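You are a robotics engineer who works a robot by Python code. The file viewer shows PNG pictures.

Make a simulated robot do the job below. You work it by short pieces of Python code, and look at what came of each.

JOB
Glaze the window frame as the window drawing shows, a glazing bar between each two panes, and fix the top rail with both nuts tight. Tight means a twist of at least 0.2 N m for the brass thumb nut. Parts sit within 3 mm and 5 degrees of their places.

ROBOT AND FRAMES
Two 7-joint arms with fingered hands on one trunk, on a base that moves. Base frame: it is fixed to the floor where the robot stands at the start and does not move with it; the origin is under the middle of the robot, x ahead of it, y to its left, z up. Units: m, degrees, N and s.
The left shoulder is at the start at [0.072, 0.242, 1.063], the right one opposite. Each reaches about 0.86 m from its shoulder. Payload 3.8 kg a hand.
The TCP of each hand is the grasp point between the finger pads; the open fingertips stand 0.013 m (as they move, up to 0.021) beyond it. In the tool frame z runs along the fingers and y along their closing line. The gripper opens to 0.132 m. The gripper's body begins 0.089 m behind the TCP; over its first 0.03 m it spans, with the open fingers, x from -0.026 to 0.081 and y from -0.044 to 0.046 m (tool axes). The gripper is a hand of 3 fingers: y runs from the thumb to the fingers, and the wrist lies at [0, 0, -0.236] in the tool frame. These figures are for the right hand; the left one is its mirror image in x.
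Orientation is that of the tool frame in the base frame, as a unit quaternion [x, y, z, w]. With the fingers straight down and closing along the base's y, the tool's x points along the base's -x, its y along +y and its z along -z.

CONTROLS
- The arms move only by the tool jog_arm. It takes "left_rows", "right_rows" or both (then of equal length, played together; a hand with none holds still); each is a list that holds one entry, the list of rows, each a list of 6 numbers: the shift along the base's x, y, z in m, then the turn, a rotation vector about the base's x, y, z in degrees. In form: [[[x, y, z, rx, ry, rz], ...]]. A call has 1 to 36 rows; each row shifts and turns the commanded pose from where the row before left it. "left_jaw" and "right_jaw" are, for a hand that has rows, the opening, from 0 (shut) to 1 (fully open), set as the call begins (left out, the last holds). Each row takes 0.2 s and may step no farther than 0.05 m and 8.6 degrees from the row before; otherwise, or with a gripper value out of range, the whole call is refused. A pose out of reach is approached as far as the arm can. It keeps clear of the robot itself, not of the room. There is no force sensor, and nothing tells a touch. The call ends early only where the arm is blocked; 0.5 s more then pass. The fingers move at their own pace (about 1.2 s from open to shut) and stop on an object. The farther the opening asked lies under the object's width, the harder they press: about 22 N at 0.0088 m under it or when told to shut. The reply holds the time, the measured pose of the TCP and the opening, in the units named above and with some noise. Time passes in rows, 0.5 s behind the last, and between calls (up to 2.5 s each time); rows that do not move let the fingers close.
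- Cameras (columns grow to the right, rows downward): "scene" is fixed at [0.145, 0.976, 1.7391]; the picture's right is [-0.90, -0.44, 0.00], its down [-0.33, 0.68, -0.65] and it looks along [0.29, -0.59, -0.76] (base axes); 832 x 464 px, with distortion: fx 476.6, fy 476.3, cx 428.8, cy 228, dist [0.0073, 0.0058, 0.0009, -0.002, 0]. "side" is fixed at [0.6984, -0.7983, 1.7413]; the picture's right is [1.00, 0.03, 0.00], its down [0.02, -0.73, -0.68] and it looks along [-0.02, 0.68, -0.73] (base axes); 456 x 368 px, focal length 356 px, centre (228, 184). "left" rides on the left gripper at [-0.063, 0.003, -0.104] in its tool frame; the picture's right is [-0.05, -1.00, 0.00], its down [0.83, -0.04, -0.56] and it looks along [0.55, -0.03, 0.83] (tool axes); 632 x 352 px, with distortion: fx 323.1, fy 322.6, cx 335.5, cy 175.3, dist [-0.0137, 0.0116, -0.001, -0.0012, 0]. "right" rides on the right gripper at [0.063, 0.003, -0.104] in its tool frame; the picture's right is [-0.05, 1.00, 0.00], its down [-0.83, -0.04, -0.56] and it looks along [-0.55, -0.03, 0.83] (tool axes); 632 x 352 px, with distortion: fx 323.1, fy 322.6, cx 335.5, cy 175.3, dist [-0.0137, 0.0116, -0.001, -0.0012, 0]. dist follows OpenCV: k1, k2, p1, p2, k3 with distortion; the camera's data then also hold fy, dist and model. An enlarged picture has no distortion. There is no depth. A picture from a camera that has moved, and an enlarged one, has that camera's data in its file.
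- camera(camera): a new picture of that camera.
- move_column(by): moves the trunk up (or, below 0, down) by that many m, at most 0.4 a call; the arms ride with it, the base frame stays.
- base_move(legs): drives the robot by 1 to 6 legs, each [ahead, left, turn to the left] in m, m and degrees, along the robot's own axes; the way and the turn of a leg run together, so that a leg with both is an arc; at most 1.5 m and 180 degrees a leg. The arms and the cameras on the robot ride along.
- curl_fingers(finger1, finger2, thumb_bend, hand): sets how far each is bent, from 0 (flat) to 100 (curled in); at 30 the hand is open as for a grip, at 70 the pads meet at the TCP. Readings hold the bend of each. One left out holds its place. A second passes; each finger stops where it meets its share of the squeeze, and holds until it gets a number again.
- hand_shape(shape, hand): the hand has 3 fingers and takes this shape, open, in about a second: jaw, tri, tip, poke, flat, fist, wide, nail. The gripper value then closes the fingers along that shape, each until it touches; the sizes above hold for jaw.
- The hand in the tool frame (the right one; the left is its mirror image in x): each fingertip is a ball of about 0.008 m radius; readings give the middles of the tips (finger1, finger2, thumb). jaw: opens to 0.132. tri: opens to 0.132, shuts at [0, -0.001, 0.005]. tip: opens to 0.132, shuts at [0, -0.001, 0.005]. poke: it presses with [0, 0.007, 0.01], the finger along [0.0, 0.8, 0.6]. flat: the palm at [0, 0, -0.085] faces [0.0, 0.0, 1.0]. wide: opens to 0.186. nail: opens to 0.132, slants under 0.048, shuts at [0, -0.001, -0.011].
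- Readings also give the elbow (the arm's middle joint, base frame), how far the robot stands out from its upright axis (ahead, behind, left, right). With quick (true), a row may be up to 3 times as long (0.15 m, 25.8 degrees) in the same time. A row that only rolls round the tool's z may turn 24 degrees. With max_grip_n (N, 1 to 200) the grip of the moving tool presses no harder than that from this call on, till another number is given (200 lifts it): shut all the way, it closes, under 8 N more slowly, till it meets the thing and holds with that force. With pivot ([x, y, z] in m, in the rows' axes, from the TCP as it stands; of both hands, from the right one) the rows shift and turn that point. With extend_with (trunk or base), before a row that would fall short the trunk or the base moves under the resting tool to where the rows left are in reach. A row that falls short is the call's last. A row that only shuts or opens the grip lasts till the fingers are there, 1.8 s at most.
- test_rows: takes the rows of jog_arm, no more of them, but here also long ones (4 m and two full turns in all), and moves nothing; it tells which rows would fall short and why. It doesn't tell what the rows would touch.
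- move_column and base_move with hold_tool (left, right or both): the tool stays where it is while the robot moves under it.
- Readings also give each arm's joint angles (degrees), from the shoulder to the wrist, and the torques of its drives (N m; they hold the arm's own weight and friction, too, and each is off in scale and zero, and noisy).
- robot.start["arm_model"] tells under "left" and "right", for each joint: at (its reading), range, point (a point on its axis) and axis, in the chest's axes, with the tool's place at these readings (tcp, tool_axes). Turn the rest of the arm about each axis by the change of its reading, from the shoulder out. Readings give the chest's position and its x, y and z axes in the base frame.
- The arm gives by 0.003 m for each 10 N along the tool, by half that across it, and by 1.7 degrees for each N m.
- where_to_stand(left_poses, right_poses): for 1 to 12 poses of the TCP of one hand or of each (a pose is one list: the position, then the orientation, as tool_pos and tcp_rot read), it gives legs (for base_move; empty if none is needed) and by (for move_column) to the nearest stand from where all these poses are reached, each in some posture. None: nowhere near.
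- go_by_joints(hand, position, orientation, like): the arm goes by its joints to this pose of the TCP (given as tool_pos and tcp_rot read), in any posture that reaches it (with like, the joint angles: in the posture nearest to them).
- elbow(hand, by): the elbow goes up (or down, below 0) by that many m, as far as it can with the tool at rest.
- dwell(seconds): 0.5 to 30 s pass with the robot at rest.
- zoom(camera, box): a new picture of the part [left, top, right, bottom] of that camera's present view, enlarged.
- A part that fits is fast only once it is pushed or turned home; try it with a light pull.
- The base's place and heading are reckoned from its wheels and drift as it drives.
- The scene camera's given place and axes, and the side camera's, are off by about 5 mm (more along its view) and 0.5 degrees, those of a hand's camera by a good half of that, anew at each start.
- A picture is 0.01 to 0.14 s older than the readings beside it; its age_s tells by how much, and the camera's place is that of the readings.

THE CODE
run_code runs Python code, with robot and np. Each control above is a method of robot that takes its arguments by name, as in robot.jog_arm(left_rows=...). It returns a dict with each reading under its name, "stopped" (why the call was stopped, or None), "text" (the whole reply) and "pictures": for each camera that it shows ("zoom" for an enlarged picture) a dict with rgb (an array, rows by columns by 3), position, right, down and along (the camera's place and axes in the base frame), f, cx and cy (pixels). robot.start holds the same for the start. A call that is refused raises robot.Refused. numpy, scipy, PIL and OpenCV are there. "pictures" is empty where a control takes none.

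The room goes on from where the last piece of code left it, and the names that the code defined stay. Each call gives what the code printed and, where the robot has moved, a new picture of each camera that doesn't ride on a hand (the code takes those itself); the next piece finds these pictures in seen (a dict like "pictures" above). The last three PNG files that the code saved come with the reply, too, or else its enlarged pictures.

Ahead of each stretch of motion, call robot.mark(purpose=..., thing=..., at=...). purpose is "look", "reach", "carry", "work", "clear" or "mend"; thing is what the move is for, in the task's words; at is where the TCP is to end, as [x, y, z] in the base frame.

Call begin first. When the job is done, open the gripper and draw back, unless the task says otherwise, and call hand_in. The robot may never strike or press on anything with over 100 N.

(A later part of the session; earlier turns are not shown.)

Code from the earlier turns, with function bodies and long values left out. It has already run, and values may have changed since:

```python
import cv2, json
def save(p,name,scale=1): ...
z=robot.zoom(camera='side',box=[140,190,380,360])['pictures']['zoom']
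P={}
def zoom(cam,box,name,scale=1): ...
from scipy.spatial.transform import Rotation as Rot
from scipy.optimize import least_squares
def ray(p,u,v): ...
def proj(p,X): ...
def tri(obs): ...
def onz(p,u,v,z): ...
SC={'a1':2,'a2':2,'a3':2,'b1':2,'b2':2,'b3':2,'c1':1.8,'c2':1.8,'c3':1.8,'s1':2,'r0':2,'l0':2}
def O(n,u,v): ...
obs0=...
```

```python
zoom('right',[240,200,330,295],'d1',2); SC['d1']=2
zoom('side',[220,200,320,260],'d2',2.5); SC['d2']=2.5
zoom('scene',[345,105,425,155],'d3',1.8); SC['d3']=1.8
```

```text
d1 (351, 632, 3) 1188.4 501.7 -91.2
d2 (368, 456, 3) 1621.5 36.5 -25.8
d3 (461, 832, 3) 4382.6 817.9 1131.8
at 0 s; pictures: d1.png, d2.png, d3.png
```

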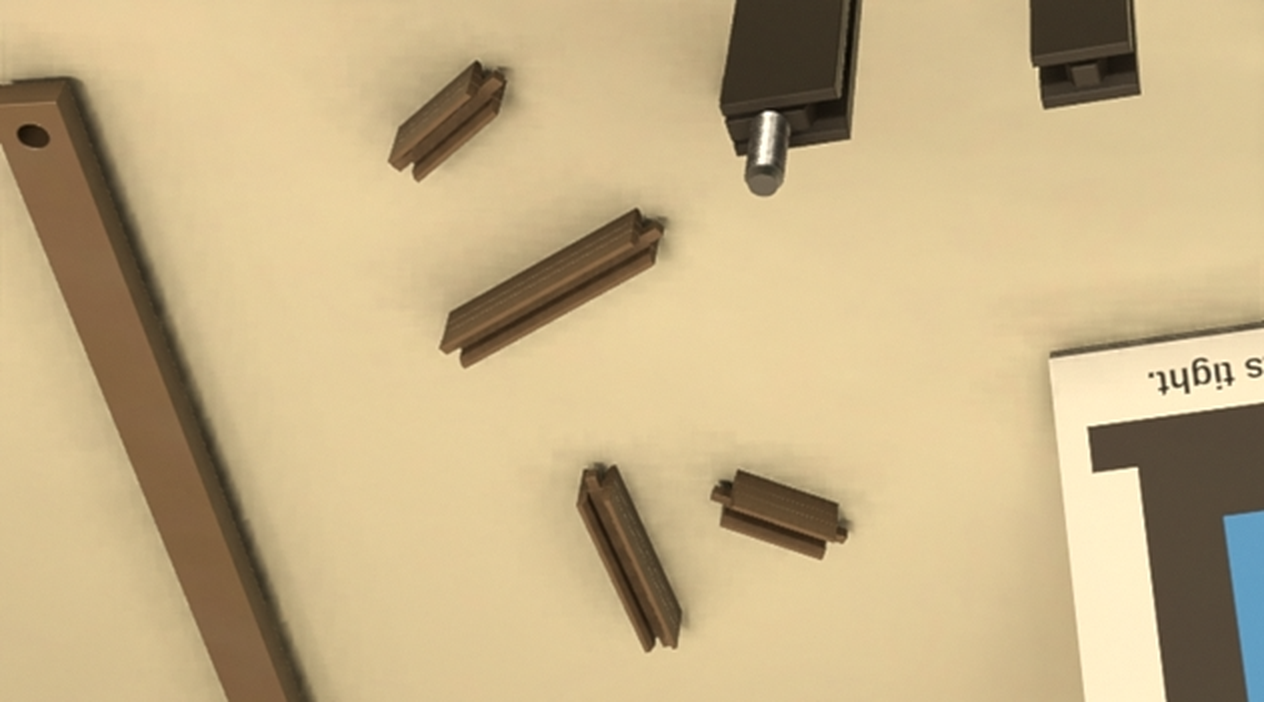

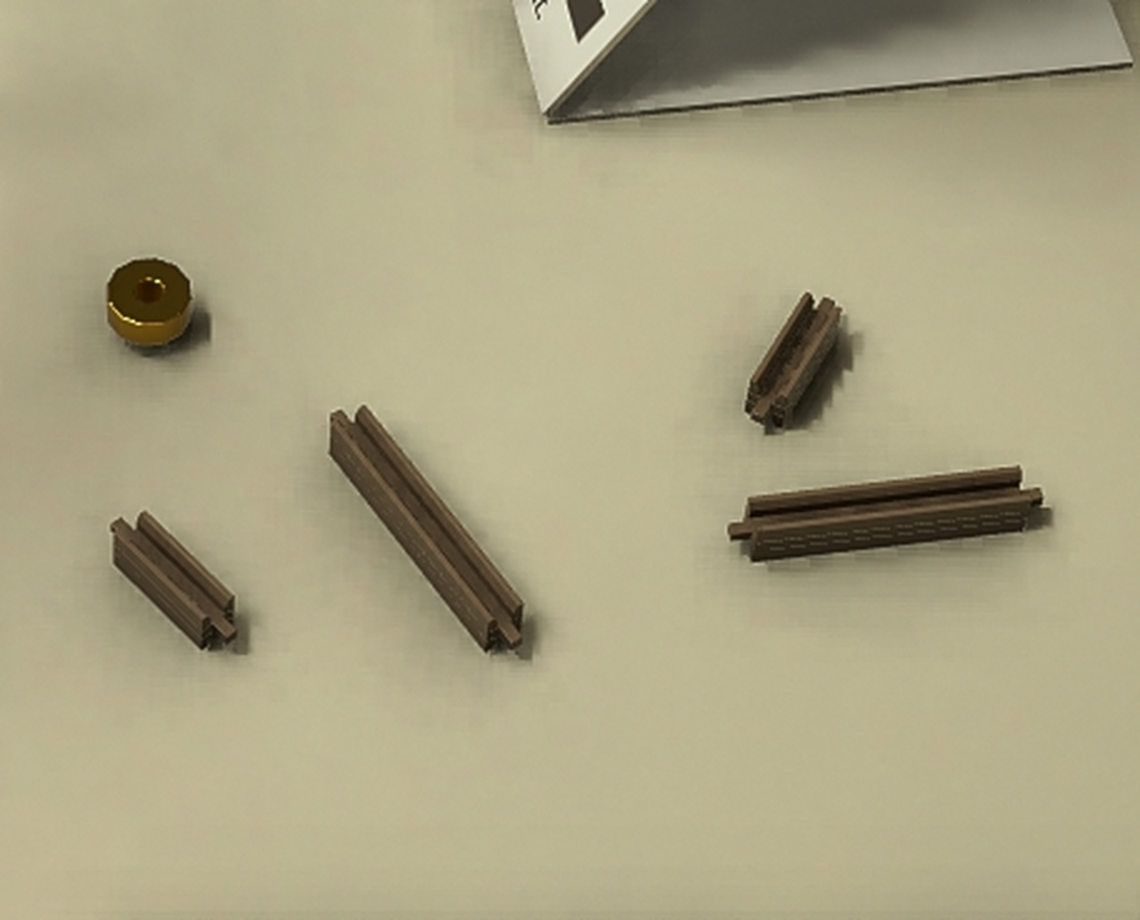

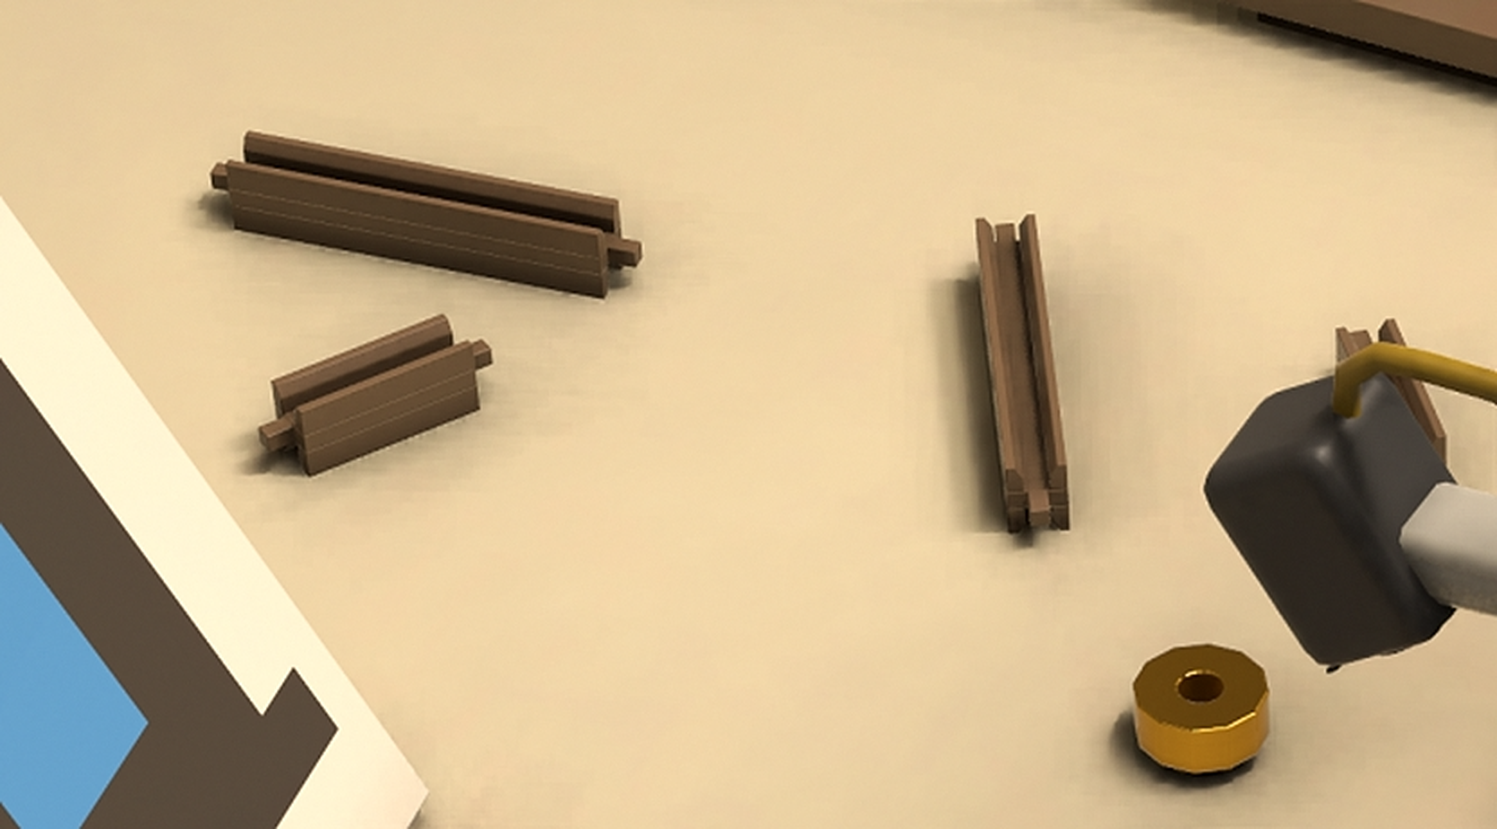

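```python
CAM={'a1':'right','a2':'right','a3':'right','r0':'right','d1':'right','l0':'left','b1':'scene','c1':'scene','c2':'scene','c3':'scene','d3':'scene','b2':'side','b3':'side','s1':'side','d2':'side'}
CORR={c:np.zeros(6) for c in ['scene','side','left','right']}
def corr(p,c):
    Rm=np.stack([p['right'],p['down'],p['along']],1).astype(float)
    U,_,Vt=np.linalg.svd(Rm); Rm=U@Vt
    R2=Rm@Rot.from_rotvec(c[3:]).as_matrix()
    q={k:v for k,v in p.items()}
    q['position']=np.array(p['position'])+Rm@c[:3]; q['right'],q['down'],q['along']=R2.T
    return q
def C(n): return corr(P[n],CORR[CAM[n]])
def OC(n,u,v): return (C(n),u/SC[n],v/SC[n])
obs0.update({
'S1a':[('d1',394,166),('d2',207,618)],
'S1b':[('d1',418,180),('d2',233,597)],
'L1a':[('d1',444,350),('d2',490,621),('d3',978,219)],
'L1b':[('d1',465,365),('d2',521,601),('d3',1032,215)],
})
obs0['L1a']=[('d1',444,350),('d2',490,621),('d3',1032,215)]
obs0['L1b']=[('d1',465,365),('d2',521,601),('d3',978,219)]
obs0['nutB'].append(('d3',1199,686)); obs0['nutB'].append(('d2',150,289))
obs0['card']=[('d1',1050,354),('d2',549,117),('d3',429,792)]
def BA(obs,verbose=True):
    names=list(obs); cams=list(CORR)
    X0=np.array([tri([OC(*a) for a in obs[k]])[0] for k in names])
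    def res(x):
        cs={c:x[6*i:6*i+6] for i,c in enumerate(cams)}; X=x[24:].reshape(-1,3); r=[]; cache={}
        for k,Xk in zip(names,X):
            for n,u,v in obs[k]:
                if n not in cache: cache[n]=corr(P[n],cs[CAM[n]])
                p=cache[n]; d=np.linalg.norm(Xk-p['position'])
                e=(proj(p,Xk)[0]-np.array([u,v])/SC[n])/p['f']*d
                r+=list(e/0.0006)
        for c in cams:
            s=(0.005,np.radians(0.5)) if c in('scene','side') else (0.0025,np.radians(0.3))
            r+=list(cs[c][:3]/s[0])+list(cs[c][3:]/s[1])
        return np.array(r)
    s=least_squares(res,np.r_[np.concatenate([CORR[c] for c in cams]),X0.ravel()],loss='soft_l1',x_scale=0.001)
    for i,c in enumerate(cams): CORR[c]=s.x[6*i:6*i+6]; print(c,CORR[c][:3]*1000,np.degrees(CORR[c][3:]))
    out={}
    for k in names:
        X,e=tri([OC(*a) for a in obs[k]]); out[k]=X
        if verbose: print(k,X,e*1000)
    return out
PT=BA(obs0)
```

```text
scene [ 2.0683 -0.4173 -1.773 ] [-0.2086  0.1481  0.2168]
side [1.0252 1.4171 2.6009] [-0.2962  0.1086  0.1463]
left [ 0.377  -0.1268 -0.9028] [-0.0707  0.0539 -0.0037]
right [ 0.209  -0.4953  0.1175] [-0.1203 -0.182  -0.1041]
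nutA [ 0.4336 -0.0238  0.7731] [0.3181 0.2579 0.2923]
nutB [ 0.6991 -0.0494  0.7736] [0.3225 0.3287 0.3216 0.3294]
studL [0.5052 0.3132 0.9674] [0.2162 0.2162]
studR [ 0.5546 -0.0168  0.9679] [0.0567 0.0567]
screwL [0.4996 0.3489 0.764 ] [0.1167 0.1167]
screwR [ 0.5593 -0.0514  0.7635] [0.2385 0.2385]
baseLF [0.4624 0.3294 0.7718] [0.6672 1.0428 0.6668]
baseLB [0.5406 0.3415 0.7711] [0.3386 0.3386]
baseRF [ 0.5191 -0.0435  0.7714] [0.3269 0.3269]
railfar [ 1.034  -0.2641  0.7739] [0.3472 0.3615 0.6172]
railnear [ 0.6994 -0.2713  0.7745] [0.6615 0.6615]
rackRF [0.395 0.376 0.765] [0.1217 0.321  0.3303]
rackLF [0.3429 0.721  0.7656] [0.3117 0.2455 0.5527]
rackLB [0.565  0.755  0.7646] [0.1486 0.1486]
tabFR [ 1.0987 -0.422   0.7559] [0.2293 0.116  0.2141]
p2 [0.5208 0.2079 0.9507] [0.0762 0.4081 0.3432]
p3 [0.5299 0.1486 0.95  ] [0.2751 0.2646 0.024 ]
p4 [0.5448 0.0473 0.9504] [0.1952 0.1952]
pinkT1 [0.5818 0.4397 0.8668] [0.6223 0.6223]
pinkT2 [0.5753 0.4885 0.8662] [0.1977 0.1977]
yelT2 [0.5406 0.7161 0.8666] [0.0853 0.0853]
yelsT2 [0.3739 0.7121 0.8056] [0.449  0.1124 0.5534]
S1a [ 0.7172 -0.165   0.7743] [0.4854 0.4854]
S1b [ 0.724  -0.1585  0.7743] [0.2191 0.2191]
L1a [ 0.7964 -0.1642  0.7743] [0.5954 0.4462 0.2111]
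L1b [ 0.805  -0.1582  0.7743] [0.6346 0.3671 0.3457]
card [0.823  0.0307 0.7622] [1.005  1.097  0.9336]
at 0 s; pictures: none, as the robot has not moved
```

```python
pane_obs={
'pink4':([('c1',558,69),('b2',570,371)],[('c1',480,223),('b2',564,305)]),
'blue4':([('c1',367,438),('b2',549,220)],[('c1',279,614),('b2',541,161)]),
'yel4':([('c2',421,173),('b2',529,83)],[('c2',340,334),('b2',522,30)]),
'green3':([('c1',799,115),('b2',448,456)],[('c1',667,404),('b2',437,332)]),
'pink3':([('c1',629,480),('b2',433,302)],[('c1',477,811),('b2',422,189)]),
'blue3':([('c2',645,201),('b2',419,162)],[('c2',507,499),('b2',408,60)]),
'yel2':([('c1',978,270),('b2',320,467)],[('c1',912,430),('b2',317,402)]),
'blue2':([('c1',853,621),('b2',317,379)],[('c2',867,243),('b2',311,266)]),
'green2':([('c2',803,348),('b2',303,175)],[('c2',735,514),('b2',300,122)]),
'pink1':([('c1',1210,303),('b2',199,545)],[('c1',1099,601),('b2',196,421)]),
'green1':([('c1',1068,680),('b2',196,389)],[('c2',1044,295),('b2',193,276)]),
'yel1':([('c2',1016,367),('b2',192,246)],[('c2',901,674),('b2',190,143)]),
}
PANE={}
for k,(a,b) in pane_obs.items():
    A,ea=tri([OC(*x) for x in a]);B,eb=tri([OC(*x) for x in b]); d=B-A
    PANE[k]=dict(c=(A+B)/2,w=np.linalg.norm(d),yaw=np.degrees(np.arctan2(-d[0],d[1])))
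    print(k,(A+B)/2,'w %.1f h %.1f yaw %.1f'%(np.linalg.norm(d)*1000,((A+B)[2]/2-0.765)*1000,PANE[k]['yaw']),ea[0]*1000,eb[0]*1000)
    obs0[k+'_r']=a; obs0[k+'_l']=b
# drawing homography from a3
src=np.float32([[301,280],[1025,183],[880,620],[354,675]])
def bar_end(n,pts,z): return np.mean([onz(*OC(n,*p),z) for p in pts],0)
bars={'S1':('d2',[(116,520),(144,512)],[(207,618),(233,597)]),'L1':('d2',[(336,410),(362,406)],[(490,621),(521,601)]),
'S2':('d2',[(808,293),(836,301)],[(750,384),(782,396)]),'L2':('d2',[(750,497),(751,530)],[(1020,466),(1024,499)]),
'L3':('s1',[(111,492),(124,497)],[(44,588),(59,594)]),'L4':('s1',[(775,442),(791,434)],[(835,538),(851,528)])}
BAR={}
for k,(n,a,b) in bars.items():
    A=bar_end(n,a,0.7743);B=bar_end(n,b,0.7743);d=B-A
    BAR[k]=dict(c=(A+B)/2,ang=np.degrees(np.arctan2(d[1],d[0])),l=np.linalg.norm(d))
    print(k,BAR[k], np.linalg.norm(onz(*OC(n,*a[0]),0.7743)-onz(*OC(n,*a[1]),0.7743)))
# rectify the drawing from scene camera
zd=zoom('scene',[225,75,375,255],'e1',1.8); CAM['e1']='scene'; SC['e1']=1.8
```

```text
pink4 [0.5786 0.4641 0.8665] w 49.2 h 101.5 yaw 7.6 0.6222978964590058 0.19770828251897749
blue4 [0.5614 0.5776 0.8669] w 49.1 h 101.9 yaw 8.5 0.46643334737621867 0.1370254395339672
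yel4 [0.5442 0.6917 0.8671] w 49.5 h 102.1 yaw 8.3 0.3379481514477174 0.08525745700444733
green3 [0.524  0.4561 0.8428] w 91.5 h 77.8 yaw 8.4 0.5116155082684651 0.0869888613679066
pink3 [0.507  0.5696 0.8429] w 91.9 h 77.9 yaw 8.6 0.36438508836118244 0.015101944953944006
blue3 [0.49   0.6831 0.8429] w 91.4 h 77.9 yaw 8.7 0.24335594832440188 0.2818121965089368
yel2 [0.4695 0.448  0.8261] w 49.3 h 61.1 yaw 8.3 0.3545868062783239 0.21074717275287866
blue2 [0.4525 0.5617 0.806 ] w 91.3 h 41.0 yaw 8.5 0.4264505427674278 0.005777041086461646
green2 [0.4354 0.6753 0.8262] w 49.5 h 61.2 yaw 8.5 0.03760440242159757 0.006529607300804919
pink1 [0.4153 0.4397 0.8059] w 91.4 h 40.9 yaw 8.6 0.14172597653863614 0.26308359856888464
green1 [0.3983 0.5532 0.8056] w 91.4 h 40.6 yaw 8.8 0.15604688442150005 0.12223593691710488
yel1 [0.381  0.667  0.8059] w 91.5 h 40.9 yaw 8.5 0.18209304410791263 0.173006026977001
S1 {'c': array([ 0.7076, -0.1467,  0.7743]), 'ang': np.float64(-49.61775294529052), 'l': np.float64(0.0398227154575412)} 0.008487967937665436
L1 {'c': array([ 0.7794, -0.1267,  0.7743]), 'ang': np.float64(-58.39460841068895), 'l': np.float64(0.08116052505074339)} 0.007800176703828035
S2 {'c': array([ 0.8905, -0.0654,  0.7743]), 'ang': np.float64(-119.67421191512891), 'l': np.float64(0.04008247905158794)} 0.008560265689174045
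L2 {'c': array([ 0.9118, -0.1203,  0.7743]), 'ang': np.float64(9.0290001519088), 'l': np.float64(0.08010844982257569)} 0.011411430460987913
L3 {'c': array([ 0.51  , -0.4064,  0.7743]), 'ang': np.float64(-117.49751444203584), 'l': np.float64(0.08051953903595954)} 0.010751214818873093
L4 {'c': array([ 1.0443, -0.351 ,  0.7743]), 'ang': np.float64(-68.59571795858231), 'l': np.float64(0.07843121272272606)} 0.015143708960133201
e1 (461, 832, 3) 1219.8 744.3 391.6
at 0 s; pictures: e1.png
```

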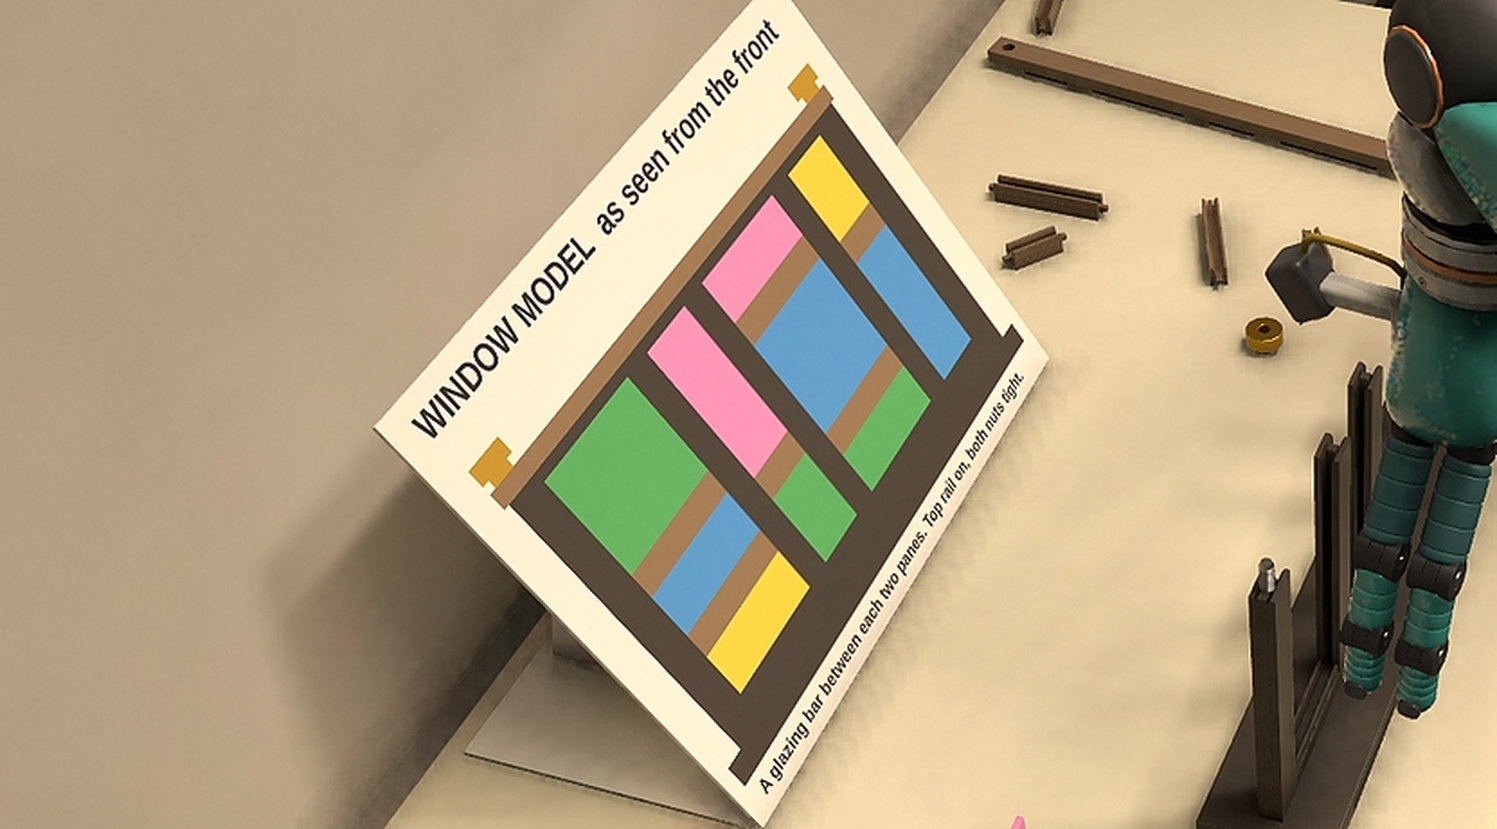

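```python
R0=Rot.from_quat([0,1,0,0])
def Ryaw(psi): return Rot.from_euler('z',psi,degrees=True)*R0
def pose(p,psi): return [float(a) for a in p]+[float(a) for a in Ryaw(psi).as_quat()]
def wts(l=None,r=None):
    kw={}
    if l: kw['left_poses']=l
    if r: kw['right_poses']=r
    try: print(robot.where_to_stand(**kw)['text'])
    except Exception as e: print('ERR',e)
for psi in(-81.5,98.5):
    print('left',psi)
    wts(l=[pose([.381,.667,.795],psi),pose([.5614,.5776,.85],psi),pose([.49,.683,.83],psi),pose([.55,.017,1.05],psi),pose([.55,.017,.9],psi),pose([.51,.26,1.04],psi),pose([.51,.26,.88],psi)])
    print('right',psi)
    wts(r=[pose([.55,.017,.99],psi),pose([.55,.017,.9],psi),pose([.51,.26,.99],psi),pose([.51,.26,.88],psi)])
for k,b in BAR.items():
    for psi in (b['ang'],b['ang']+180):
        print(k,psi); wts(r=[pose([*b['c'][:2],.77],psi)])
```

```text
left -81.5
legs: [[0.15, 0.075, 0.0]]
by: 0.0
right -81.5
legs: [[0.15, 0.15, 0.0]]
by: 0.0
left 98.5
legs: [[0.15, 0.075, 0.0]]
by: 0.0
right 98.5
legs: [[0.15, 0.15, 0.0]]
by: 0.0
S1 -49.61775294529052
legs: [[0.15, 0.0, 0.0]]
by: 0.0
S1 130.38224705470947
legs: [[0.15, 0.0, 0.0]]
by: 0.0
L1 -58.39460841068895
legs: [[0.225, 0.0, 0.0]]
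by: 0.0
L1 121.60539158931104
legs: [[0.225, 0.0, 0.0]]
by: 0.0
S2 -119.67421191512891
legs: [[0.3, 0.0, 0.0], [0.0, 0.0, 15.0]]
by: 0.0
S2 60.32578808487109
legs: [[0.3, 0.0, 0.0], [0.0, 0.0, 15.0]]
by: 0.0
L2 9.0290001519088
legs: [[0.3, 0.0, 0.0], [0.0, 0.0, 15.0]]
by: 0.0
L2 189.0290001519088
legs: [[0.3, 0.0, 0.0], [0.0, 0.0, 15.0]]
by: 0.0
L3 -117.49751444203584
legs: []
by: 0.0
L3 62.502485557964164
legs: []
by: 0.0
L4 -68.59571795858231
legs: [[0.375, -0.15, 0.0], [0.0, 0.0, 30.0]]
by: 0.0
L4 111.40428204141769
legs: [[0.375, -0.15, 0.0], [0.0, 0.0, 30.0]]
by: 0.0
at 0 s; pictures: scene, side
```

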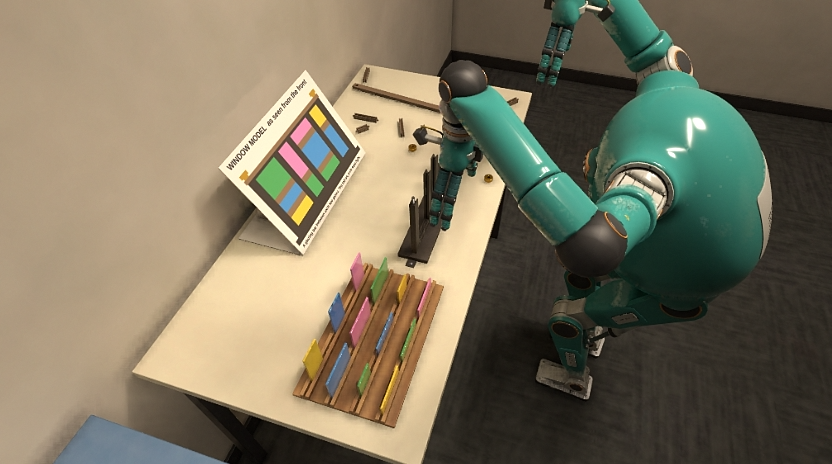

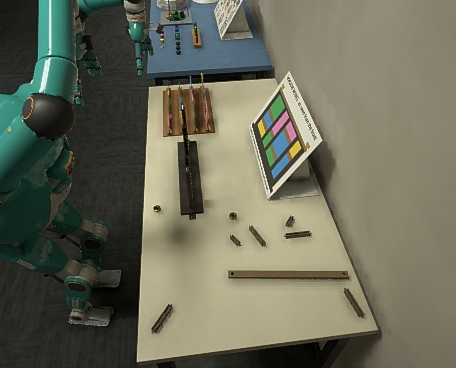

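```python
zoom('side',[0,100,230,368],'f1',2.5); CAM['f1']='side'; SC['f1']=2.5
zoom('scene',[440,60,832,440],'f2',1.8); CAM['f2']='scene'; SC['f2']=1.8
zoom('scene',[120,330,460,464],'f3',1.8); CAM['f3']='scene'; SC['f3']=1.8
```

```text
f1 (368, 456, 3) 488.3 313.1 115.3
f2 (461, 832, 3) 578.5 310.9 204.0
f3 (461, 832, 3) 1175.3 754.5 -125.6
at 0 s; pictures: f1.png, f2.png, f3.png
```

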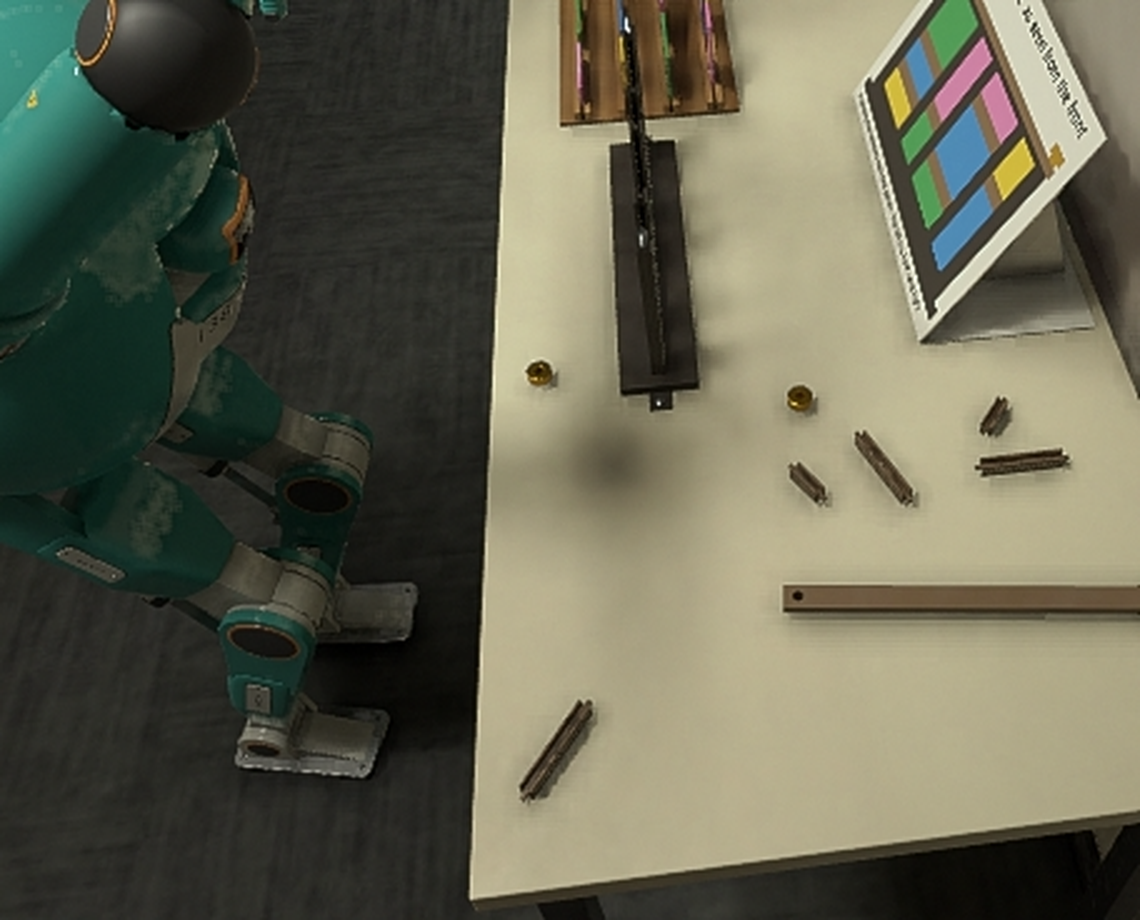

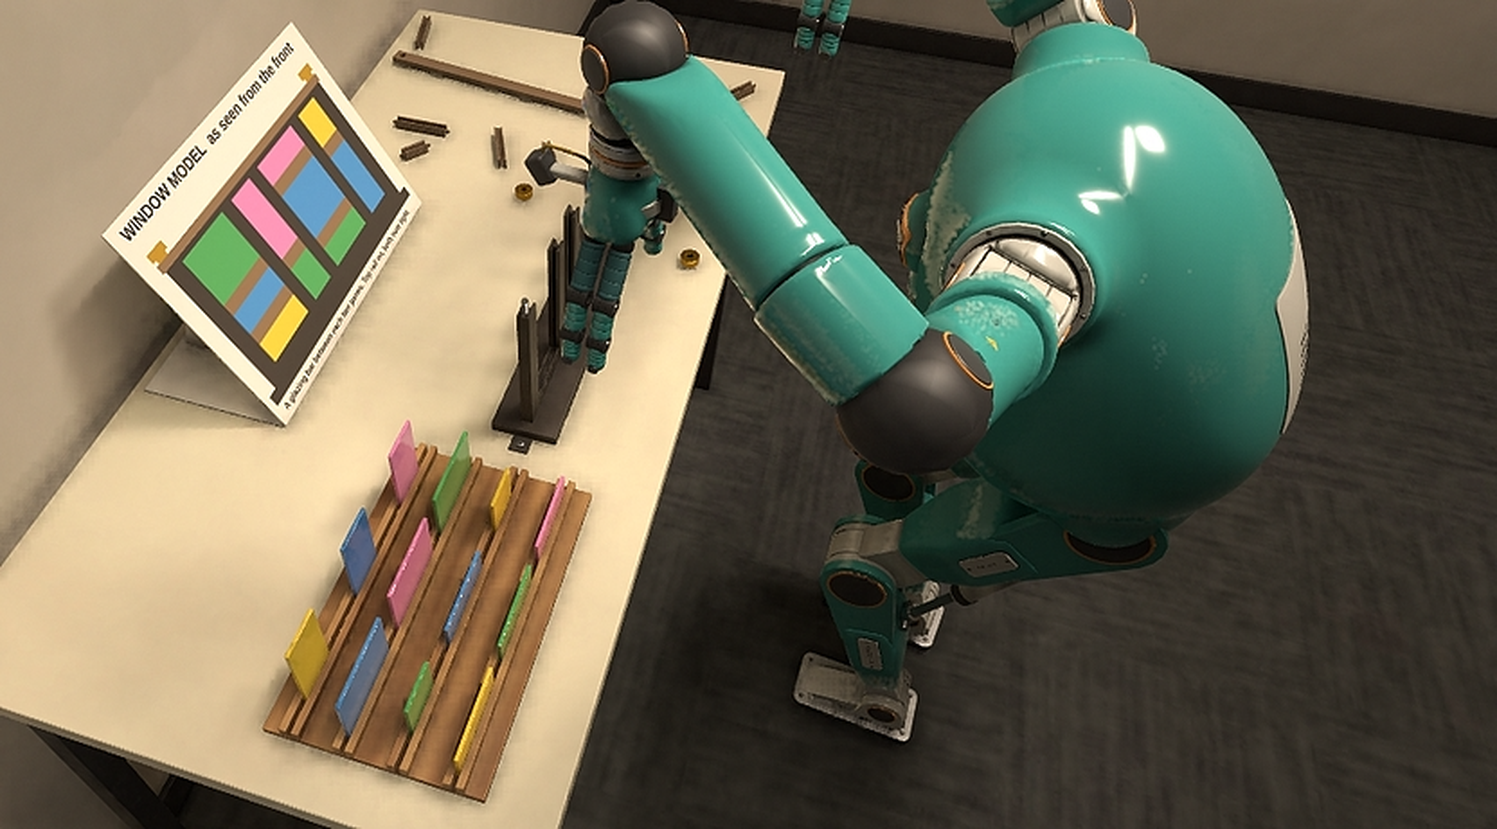

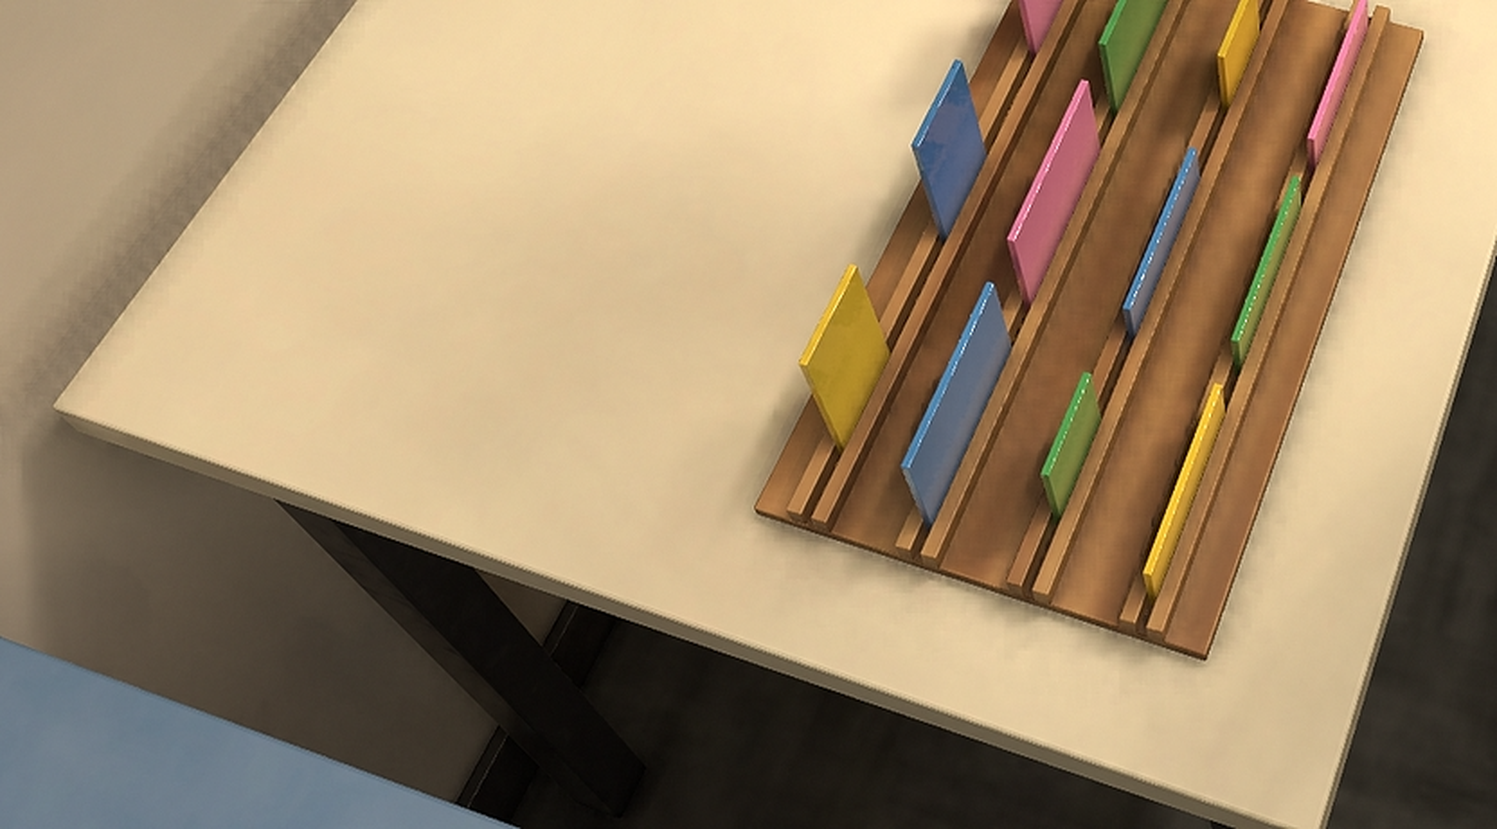

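```python
print('table corners',onz(*OC('f1',471,902),.756),onz(*OC('f2',785,72),.756),onz(*OC('f3',53,407),.756),onz(*OC('f3',1325,825),.756),onz(*OC('f1',509,2),.756))
def ony(p,u,v,y):
    o,d=ray(p,u,v); return o+d*(y-o[1])/d[1]
print('toe',onz(*OC('f1',388,712),0.02),onz(*OC('f1',416,587),0.02),onz(*OC('f2',805,655),0.02))
print('knee',tri([OC('f1',345,440),OC('f2',850,540)]), ony(*OC('f1',372,440),0.09), ony(*OC('f1',332,590),-0.09))
print('chest cam',tri([OC('f1',245,205),OC('f2',905,215)]))
for px in [(247,280),(215,335),(165,410),(140,445),(220,150)]: print(px,ony(*OC('f1',*px),0.0),ony(*OC('f1',*px),-0.1))
print('leg',onz(*OC('r0',425,95),0),onz(*OC('f2',705,385),0),onz(*OC('f3',632,790),0))
print('card top',tri([OC('f1',1106,140),OC('f2',292,23)]),onz(*OC('f2',283,424),.757))
AM=robot.start['arm_model']
def fk(h,q):
    m=AM[h]; Rm=np.eye(3); t=np.zeros(3); pts=[];axs=[]
    for i in range(7):
        a=np.array(m['axis'][i]);a=a/np.linalg.norm(a);p=np.array(m['point'][i])
        pts.append(Rm@p+t);axs.append(Rm@a)
        Ri=Rot.from_rotvec(a*np.radians(q[i]-m['at'][i])).as_matrix()
        t=t+Rm@(p-Ri@p); Rm=Rm@Ri
    return Rm@np.array(m['tcp'])+t, Rm@np.array(m['tool_axes']).T, np.array(pts),np.array(axs)
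for h in AM:
    p,Rm,pts,_=fk(h,AM[h]['at']); print(np.linalg.norm(pts[3]-pts[1]),np.linalg.norm(pts[5]-pts[3]),np.linalg.norm(p-pts[5]))
print(robot.test_rows(right_rows=[[[0.2,-0.45,-0.43,0,0,62]]])['text'])
```

```text
table corners [ 0.4592 -0.5197  0.756 ] [ 0.4585 -0.5196  0.756 ] [0.9072 0.8615 0.756 ] [0.2648 0.7587 0.756 ] [0.282  0.6486 0.756 ]
toe [ 0.1084 -0.0589  0.02  ] [0.1032 0.1427 0.02  ] [0.1086 0.0613 0.02  ]
knee (array([0.1156, 0.1042, 0.4644]), array([0.0038, 0.0038])) [0.1633 0.09   0.4862] [ 0.1482 -0.09    0.4339]
chest cam (array([0.1846, 0.0096, 0.9665]), array([0.0009, 0.0009]))
(247, 280) [0.161  0.     0.8753] [ 0.2285 -0.1     0.9835]
(215, 335) [0.1009 0.     0.7917] [ 0.176  -0.1     0.9104]
(165, 410) [0.001  0.     0.6624] [ 0.0885 -0.1     0.7973]
(140, 445) [-0.0531  0.      0.5948] [ 0.0412 -0.1     0.7382]
(220, 150) [0.1912 0.     1.0412] [ 0.2549 -0.1     1.1286]
leg [ 0.4948 -0.4465  0.    ] [ 0.49   -0.4572  0.    ] [0.848  0.8024 0.    ]
card top (array([0.9701, 0.0533, 1.022 ]), array([0.0006, 0.0006])) [0.7688 0.4417 0.757 ]
0.32378755380650437 0.29904783898232734 0.23639835024805056
0.3236829930657463 0.29915790145005366 0.23635407760392033
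every row is in reach
right fingertips at the last pose, as now bent (base frame): [[0.43, -0.38, 0.78], [0.441, -0.359, 0.78], [0.567, -0.44, 0.781]]
at 0 s; pictures: scene, side
```

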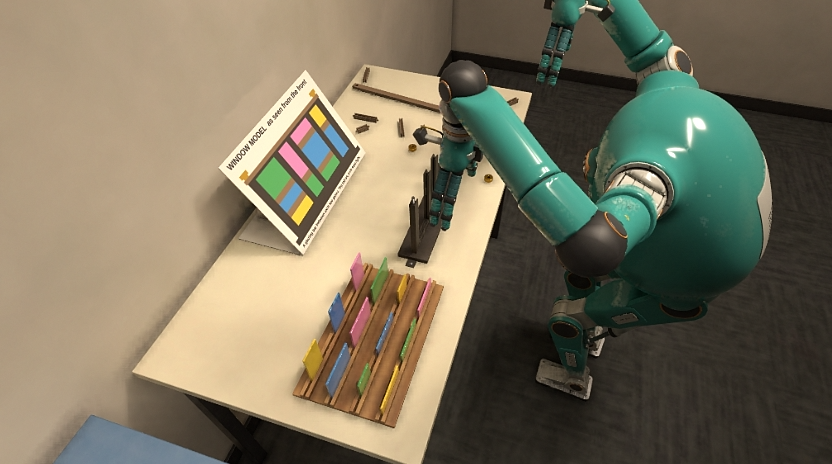

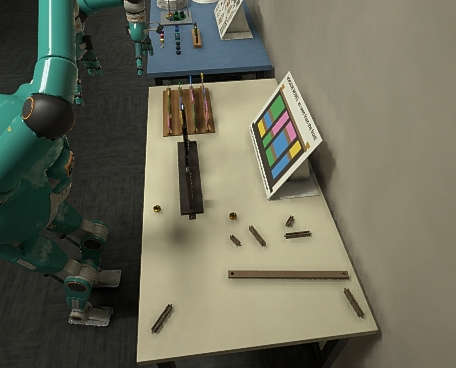

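```python
print('wall floor',onz(*OC('f3',612,640),0),onz(*OC('f3',500,810),0))
zoom('scene',[405,150,495,240],'g1',1.8); CAM['g1']='scene'; SC['g1']=1.8
zoom('side',[110,0,190,85],'g2',2.5); CAM['g2']='side'; SC['g2']=2.5
zoom('scene',[500,0,620,95],'g3',1.8); CAM['g3']='scene'; SC['g3']=1.8
```

```text
wall floor [0.9341 0.7194 0.    ] [0.9296 0.8579 0.    ]
g1 (461, 832, 3) 2438.4 307.2 399.4
g2 (368, 456, 3) 1539.5 565.7 796.6
g3 (461, 832, 3) 2313.3 -221.8 1107.0
at 0 s; pictures: g1.png, g2.png, g3.png
```

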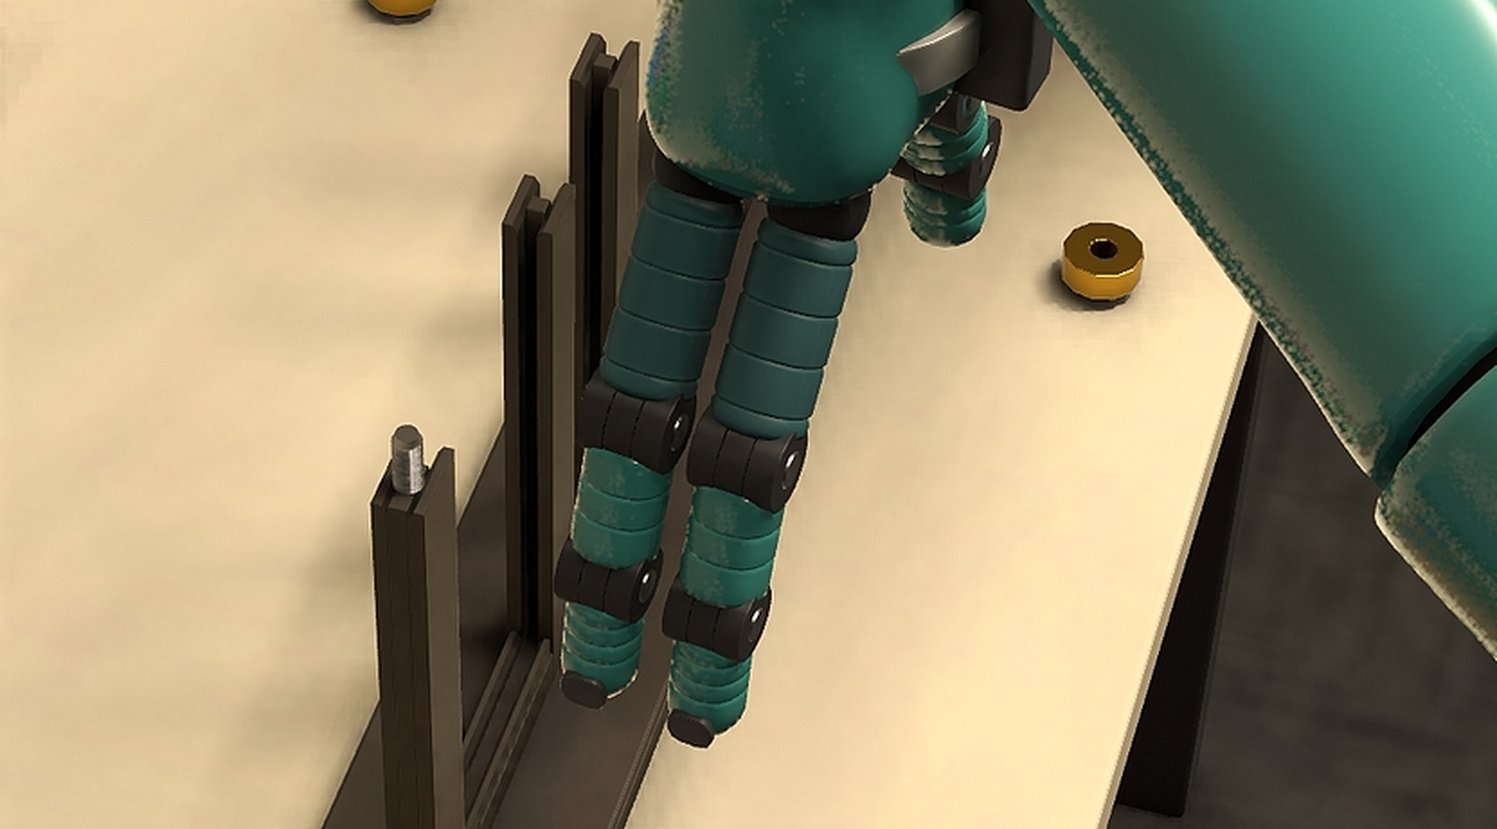

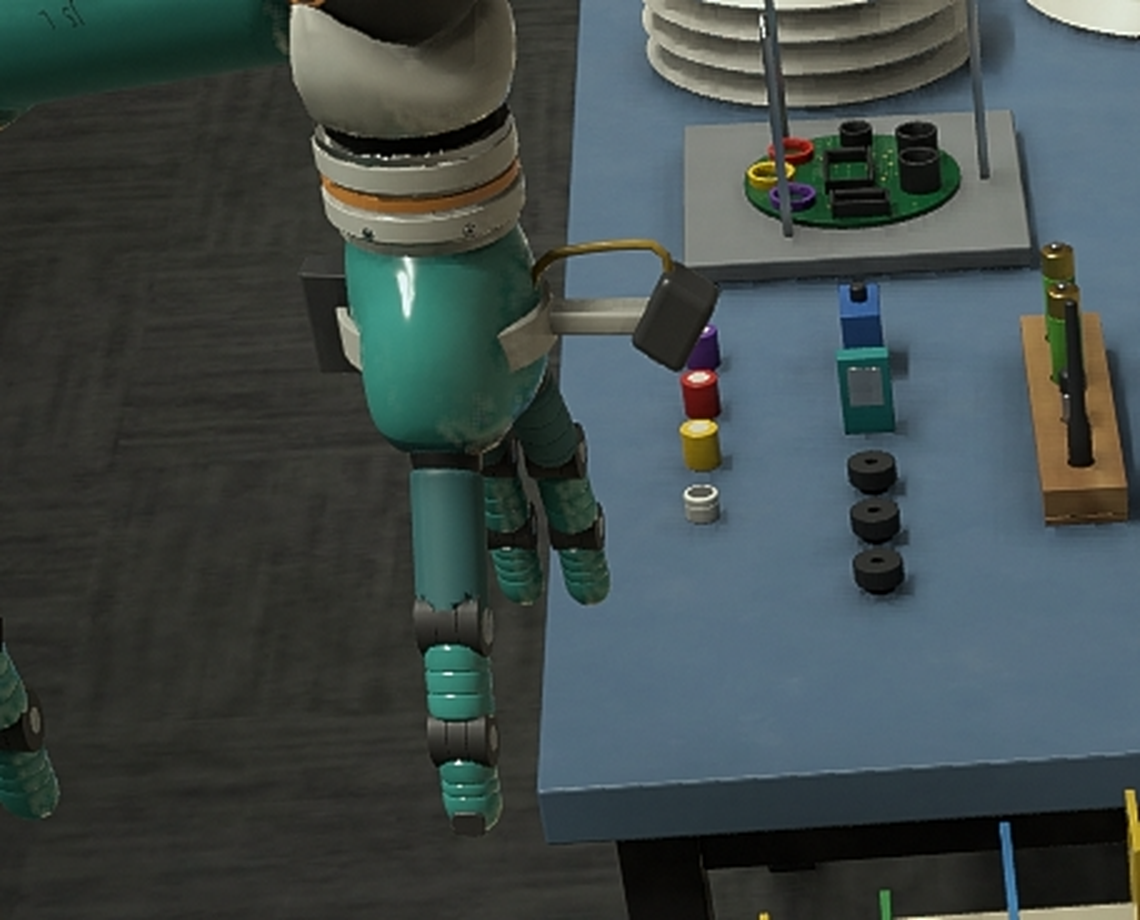

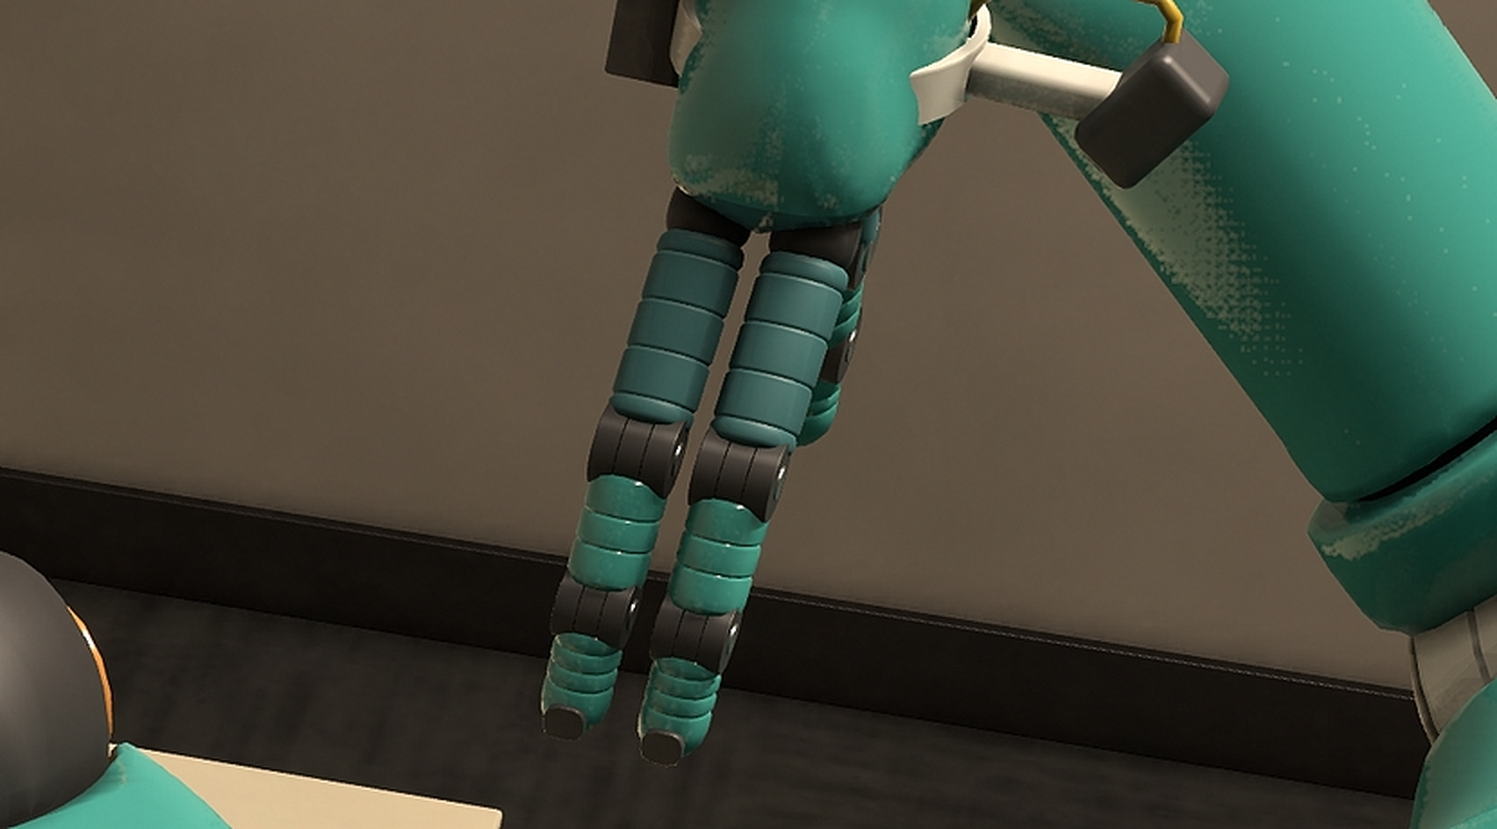

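```python
CH_p=np.array([0.0422,0.0,1.0741]); CH_R=np.array(robot.start['chest axes']).T
def toRobot(stand,p,Rw):
    Rz=Rot.from_euler('z',stand[2],degrees=True)
    return Rz.inv().apply(np.array(p)-np.array([stand[0],stand[1],0])),Rz.inv()*Rw
def ik(h,p,Rw,q0,stand=(0,0,0),iters=120):
    p,Rw=toRobot(stand,p,Rw)
    pt=CH_R.T@(p-CH_p); Rt=CH_R.T@Rw.as_matrix()
    rg=np.array(AM[h]['range']); q=np.array(q0,float); mid=rg.mean(1); half=(rg[:,1]-rg[:,0])/2
    for it in range(iters):
        x,Rm,pts,axs=fk(h,q)
        e=np.r_[pt-x,0.3*Rot.from_matrix(Rt@Rm.T).as_rotvec()]
        J=np.r_[np.cross(axs,x-pts).T,0.3*axs.T]
        Jp=J.T@np.linalg.inv(J@J.T+1e-4*np.eye(6))
        g=-((q-mid)/half)**5*0.15*(it<iters-15)
        dq=Jp@e+(np.eye(7)-Jp@J)@g
        dq*=min(1,0.3/np.abs(dq).max())
        q=np.clip(q+np.degrees(dq),rg[:,0],rg[:,1])
    x,Rm,pts,axs=fk(h,q)
    el=Rot.from_euler('z',stand[2],degrees=True).apply(CH_R@pts[3]+CH_p)+[stand[0],stand[1],0]
    return q,np.linalg.norm(e),el
FY=8.5
eu=np.array([-np.sin(np.radians(FY)),np.cos(np.radians(FY)),0]); ew=np.array([np.cos(np.radians(FY)),np.sin(np.radians(FY)),0])
F0=np.array([0.5300,0.1483,0])
bayc={1:F0+eu*0.1105,2:F0+eu*0.030,3:F0-eu*0.051,4:F0-eu*0.1315}
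def Z(p,z): return np.array([p[0],p[1],z])
tiltL4=Rot.from_rotvec(np.radians(-12)*np.array([np.cos(np.radians(111.4)),np.sin(np.radians(111.4)),0]))
print(tiltL4.apply([0,0,1]))
qL=AM['left']['at']; qR=[37.9,121.1,17.3,103.4,53.5,-107,58]
for st in [(0.24,0.02,12),(0.26,-0.1,25)]:
    print(st)
    for n,p in [('yel1',[.381,.667,.795]),('pink1',[.415,.44,.795]),('blue3',[.49,.683,.83]),('b1hi',Z(bayc[1],1.03)),('b1lo',Z(bayc[1],.89)),('b2hi',Z(bayc[2],1.05)),('b4hi',Z(bayc[4],1.05))]:
        q,e,el=ik('left',p,Ryaw(-81.5),qL,st); print(' L',n,q.round(),'%.4f'%e,el)
    for n,p,Rw in [('b1hi',Z(bayc[1],.99),Ryaw(98.5)),('b1lo',Z(bayc[1],.89),Ryaw(98.5)),('b4',Z(bayc[4],.99),Ryaw(98.5)),('L3',[.51,-.406,.77],Ryaw(62.5)),('L2',[.912,-.12,.77],Ryaw(9)),('S2',[.89,-.065,.77],Ryaw(60)),('L4',[1.044,-.351,.77],tiltL4*Ryaw(111.4))]:
        q,e,el=ik('right',p,Rw,AM['right']['at'],st); print(' R',n,q.round(),'%.4f'%e,el)
```

```text
[-0.1936 -0.0759  0.9781]
(0.24, 0.02, 12)
 L yel1 [ -36.   78.   51.  105.  -91.   81. -172.] 0.0767 [0.1049 0.5615 1.0769]
 L pink1 [ -30.   88.   43.  144.  -97.   79. -137.] 0.0008 [0.158  0.58   1.0929]
 L blue3 [  -5.   92.   30.   90.  -88.   88. -172.] 0.0618 [0.2057 0.5907 1.0771]
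 L b1hi [  -6.  136.   68.  126.  -46.   85. -113.] 0.0000 [0.3388 0.5    1.274 ]
 L b1lo [ -26.  139.   63.  138.  -69.   66. -103.] 0.0000 [0.3864 0.5035 1.2392]
 L b2hi [ -13.  147.   80.  119.  -43.   84. -104.] 0.0149 [0.3848 0.4556 1.2921]
 L b4hi [-16. 147.  88. 107. -43.  79. -92.] 0.2015 [0.3908 0.4572 1.2868]
 R b1hi [139.  15. -70.  88. 110. -93. -71.] 0.0000 [ 0.6253 -0.0189  1.2018]
 R b1lo [131.  12. -78.  93. 101. -85. -68.] 0.0000 [ 0.6395 -0.0131  1.1473]
 R b4 [133.  58. -67. 132. 119. -90. -71.] 0.0000 [ 0.6655 -0.2572  1.2123]
 R L3 [  49.  141.  -85.  142.   90.  -23. -122.] 0.0000 [ 0.3951 -0.4382  1.2807]
 R L2 [100.  59. -76.  69.  91. -80. -55.] 0.0000 [ 0.6795 -0.3015  1.0563]
 R S2 [102.  55. -78.  73.  90. -80. -98.] 0.0000 [ 0.6868 -0.2786  1.0573]
 R L4 [  93.   59.  -61.   23.   91.  -72. -172.] 0.2302 [ 0.674  -0.3102  1.035 ]
(0.26, -0.1, 25)
 L yel1 [  31.   91.   -8.   70.  -89.   85. -172.] 0.1879 [0.1599 0.467  1.0575]
 L pink1 [  -5.  103.   18.  120.  -87.   72. -163.] 0.0000 [0.1304 0.4535 1.1223]
 L blue3 [ -66.  146.   81.   15.  -56.   89. -172.] 0.3069 [0.3503 0.4227 1.1259]
 L b1hi [ -12.  134.   66.  115.  -52.   88. -138.] 0.0000 [0.2524 0.4027 1.2569]
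 L b1lo [ -27.  135.   58.  126.  -68.   68. -132.] 0.0000 [0.2806 0.4149 1.2281]
 L b2hi [ -15.  144.   75.  114.  -47.   87. -127.] 0.0000 [0.2968 0.3705 1.281 ]
 L b4hi [ -18.  147.   88.  109.  -45.   82. -108.] 0.1441 [0.3124 0.3622 1.2826]
 R b1hi [140.   7. -72.  65. 108. -95. -73.] 0.0000 [ 0.6145 -0.0217  1.1894]
 R b1lo [131.   5. -78.  71. 100. -87. -70.] 0.0000 [ 0.6307 -0.0176  1.1344]
 R b4 [134.  48. -69. 125. 116. -90. -56.] 0.0000 [ 0.7311 -0.2192  1.2145]
 R L3 [ 37. 147. -93. 144.  23. -17. -53.] 0.1901 [ 0.5164 -0.4803  1.3082]
 R L2 [ 97.  68. -76.  83.  91. -78. -37.] 0.0000 [ 0.7509 -0.3648  1.0666]
 R S2 [100.  62. -78.  83.  90. -79. -81.] 0.0000 [ 0.7591 -0.3277  1.0641]
 R L4 [  76.   79.  -53.   58.   90.  -70. -172.] 0.0427 [ 0.7127 -0.4482  1.0423]
at 0 s; pictures: none, as the robot has not moved
```

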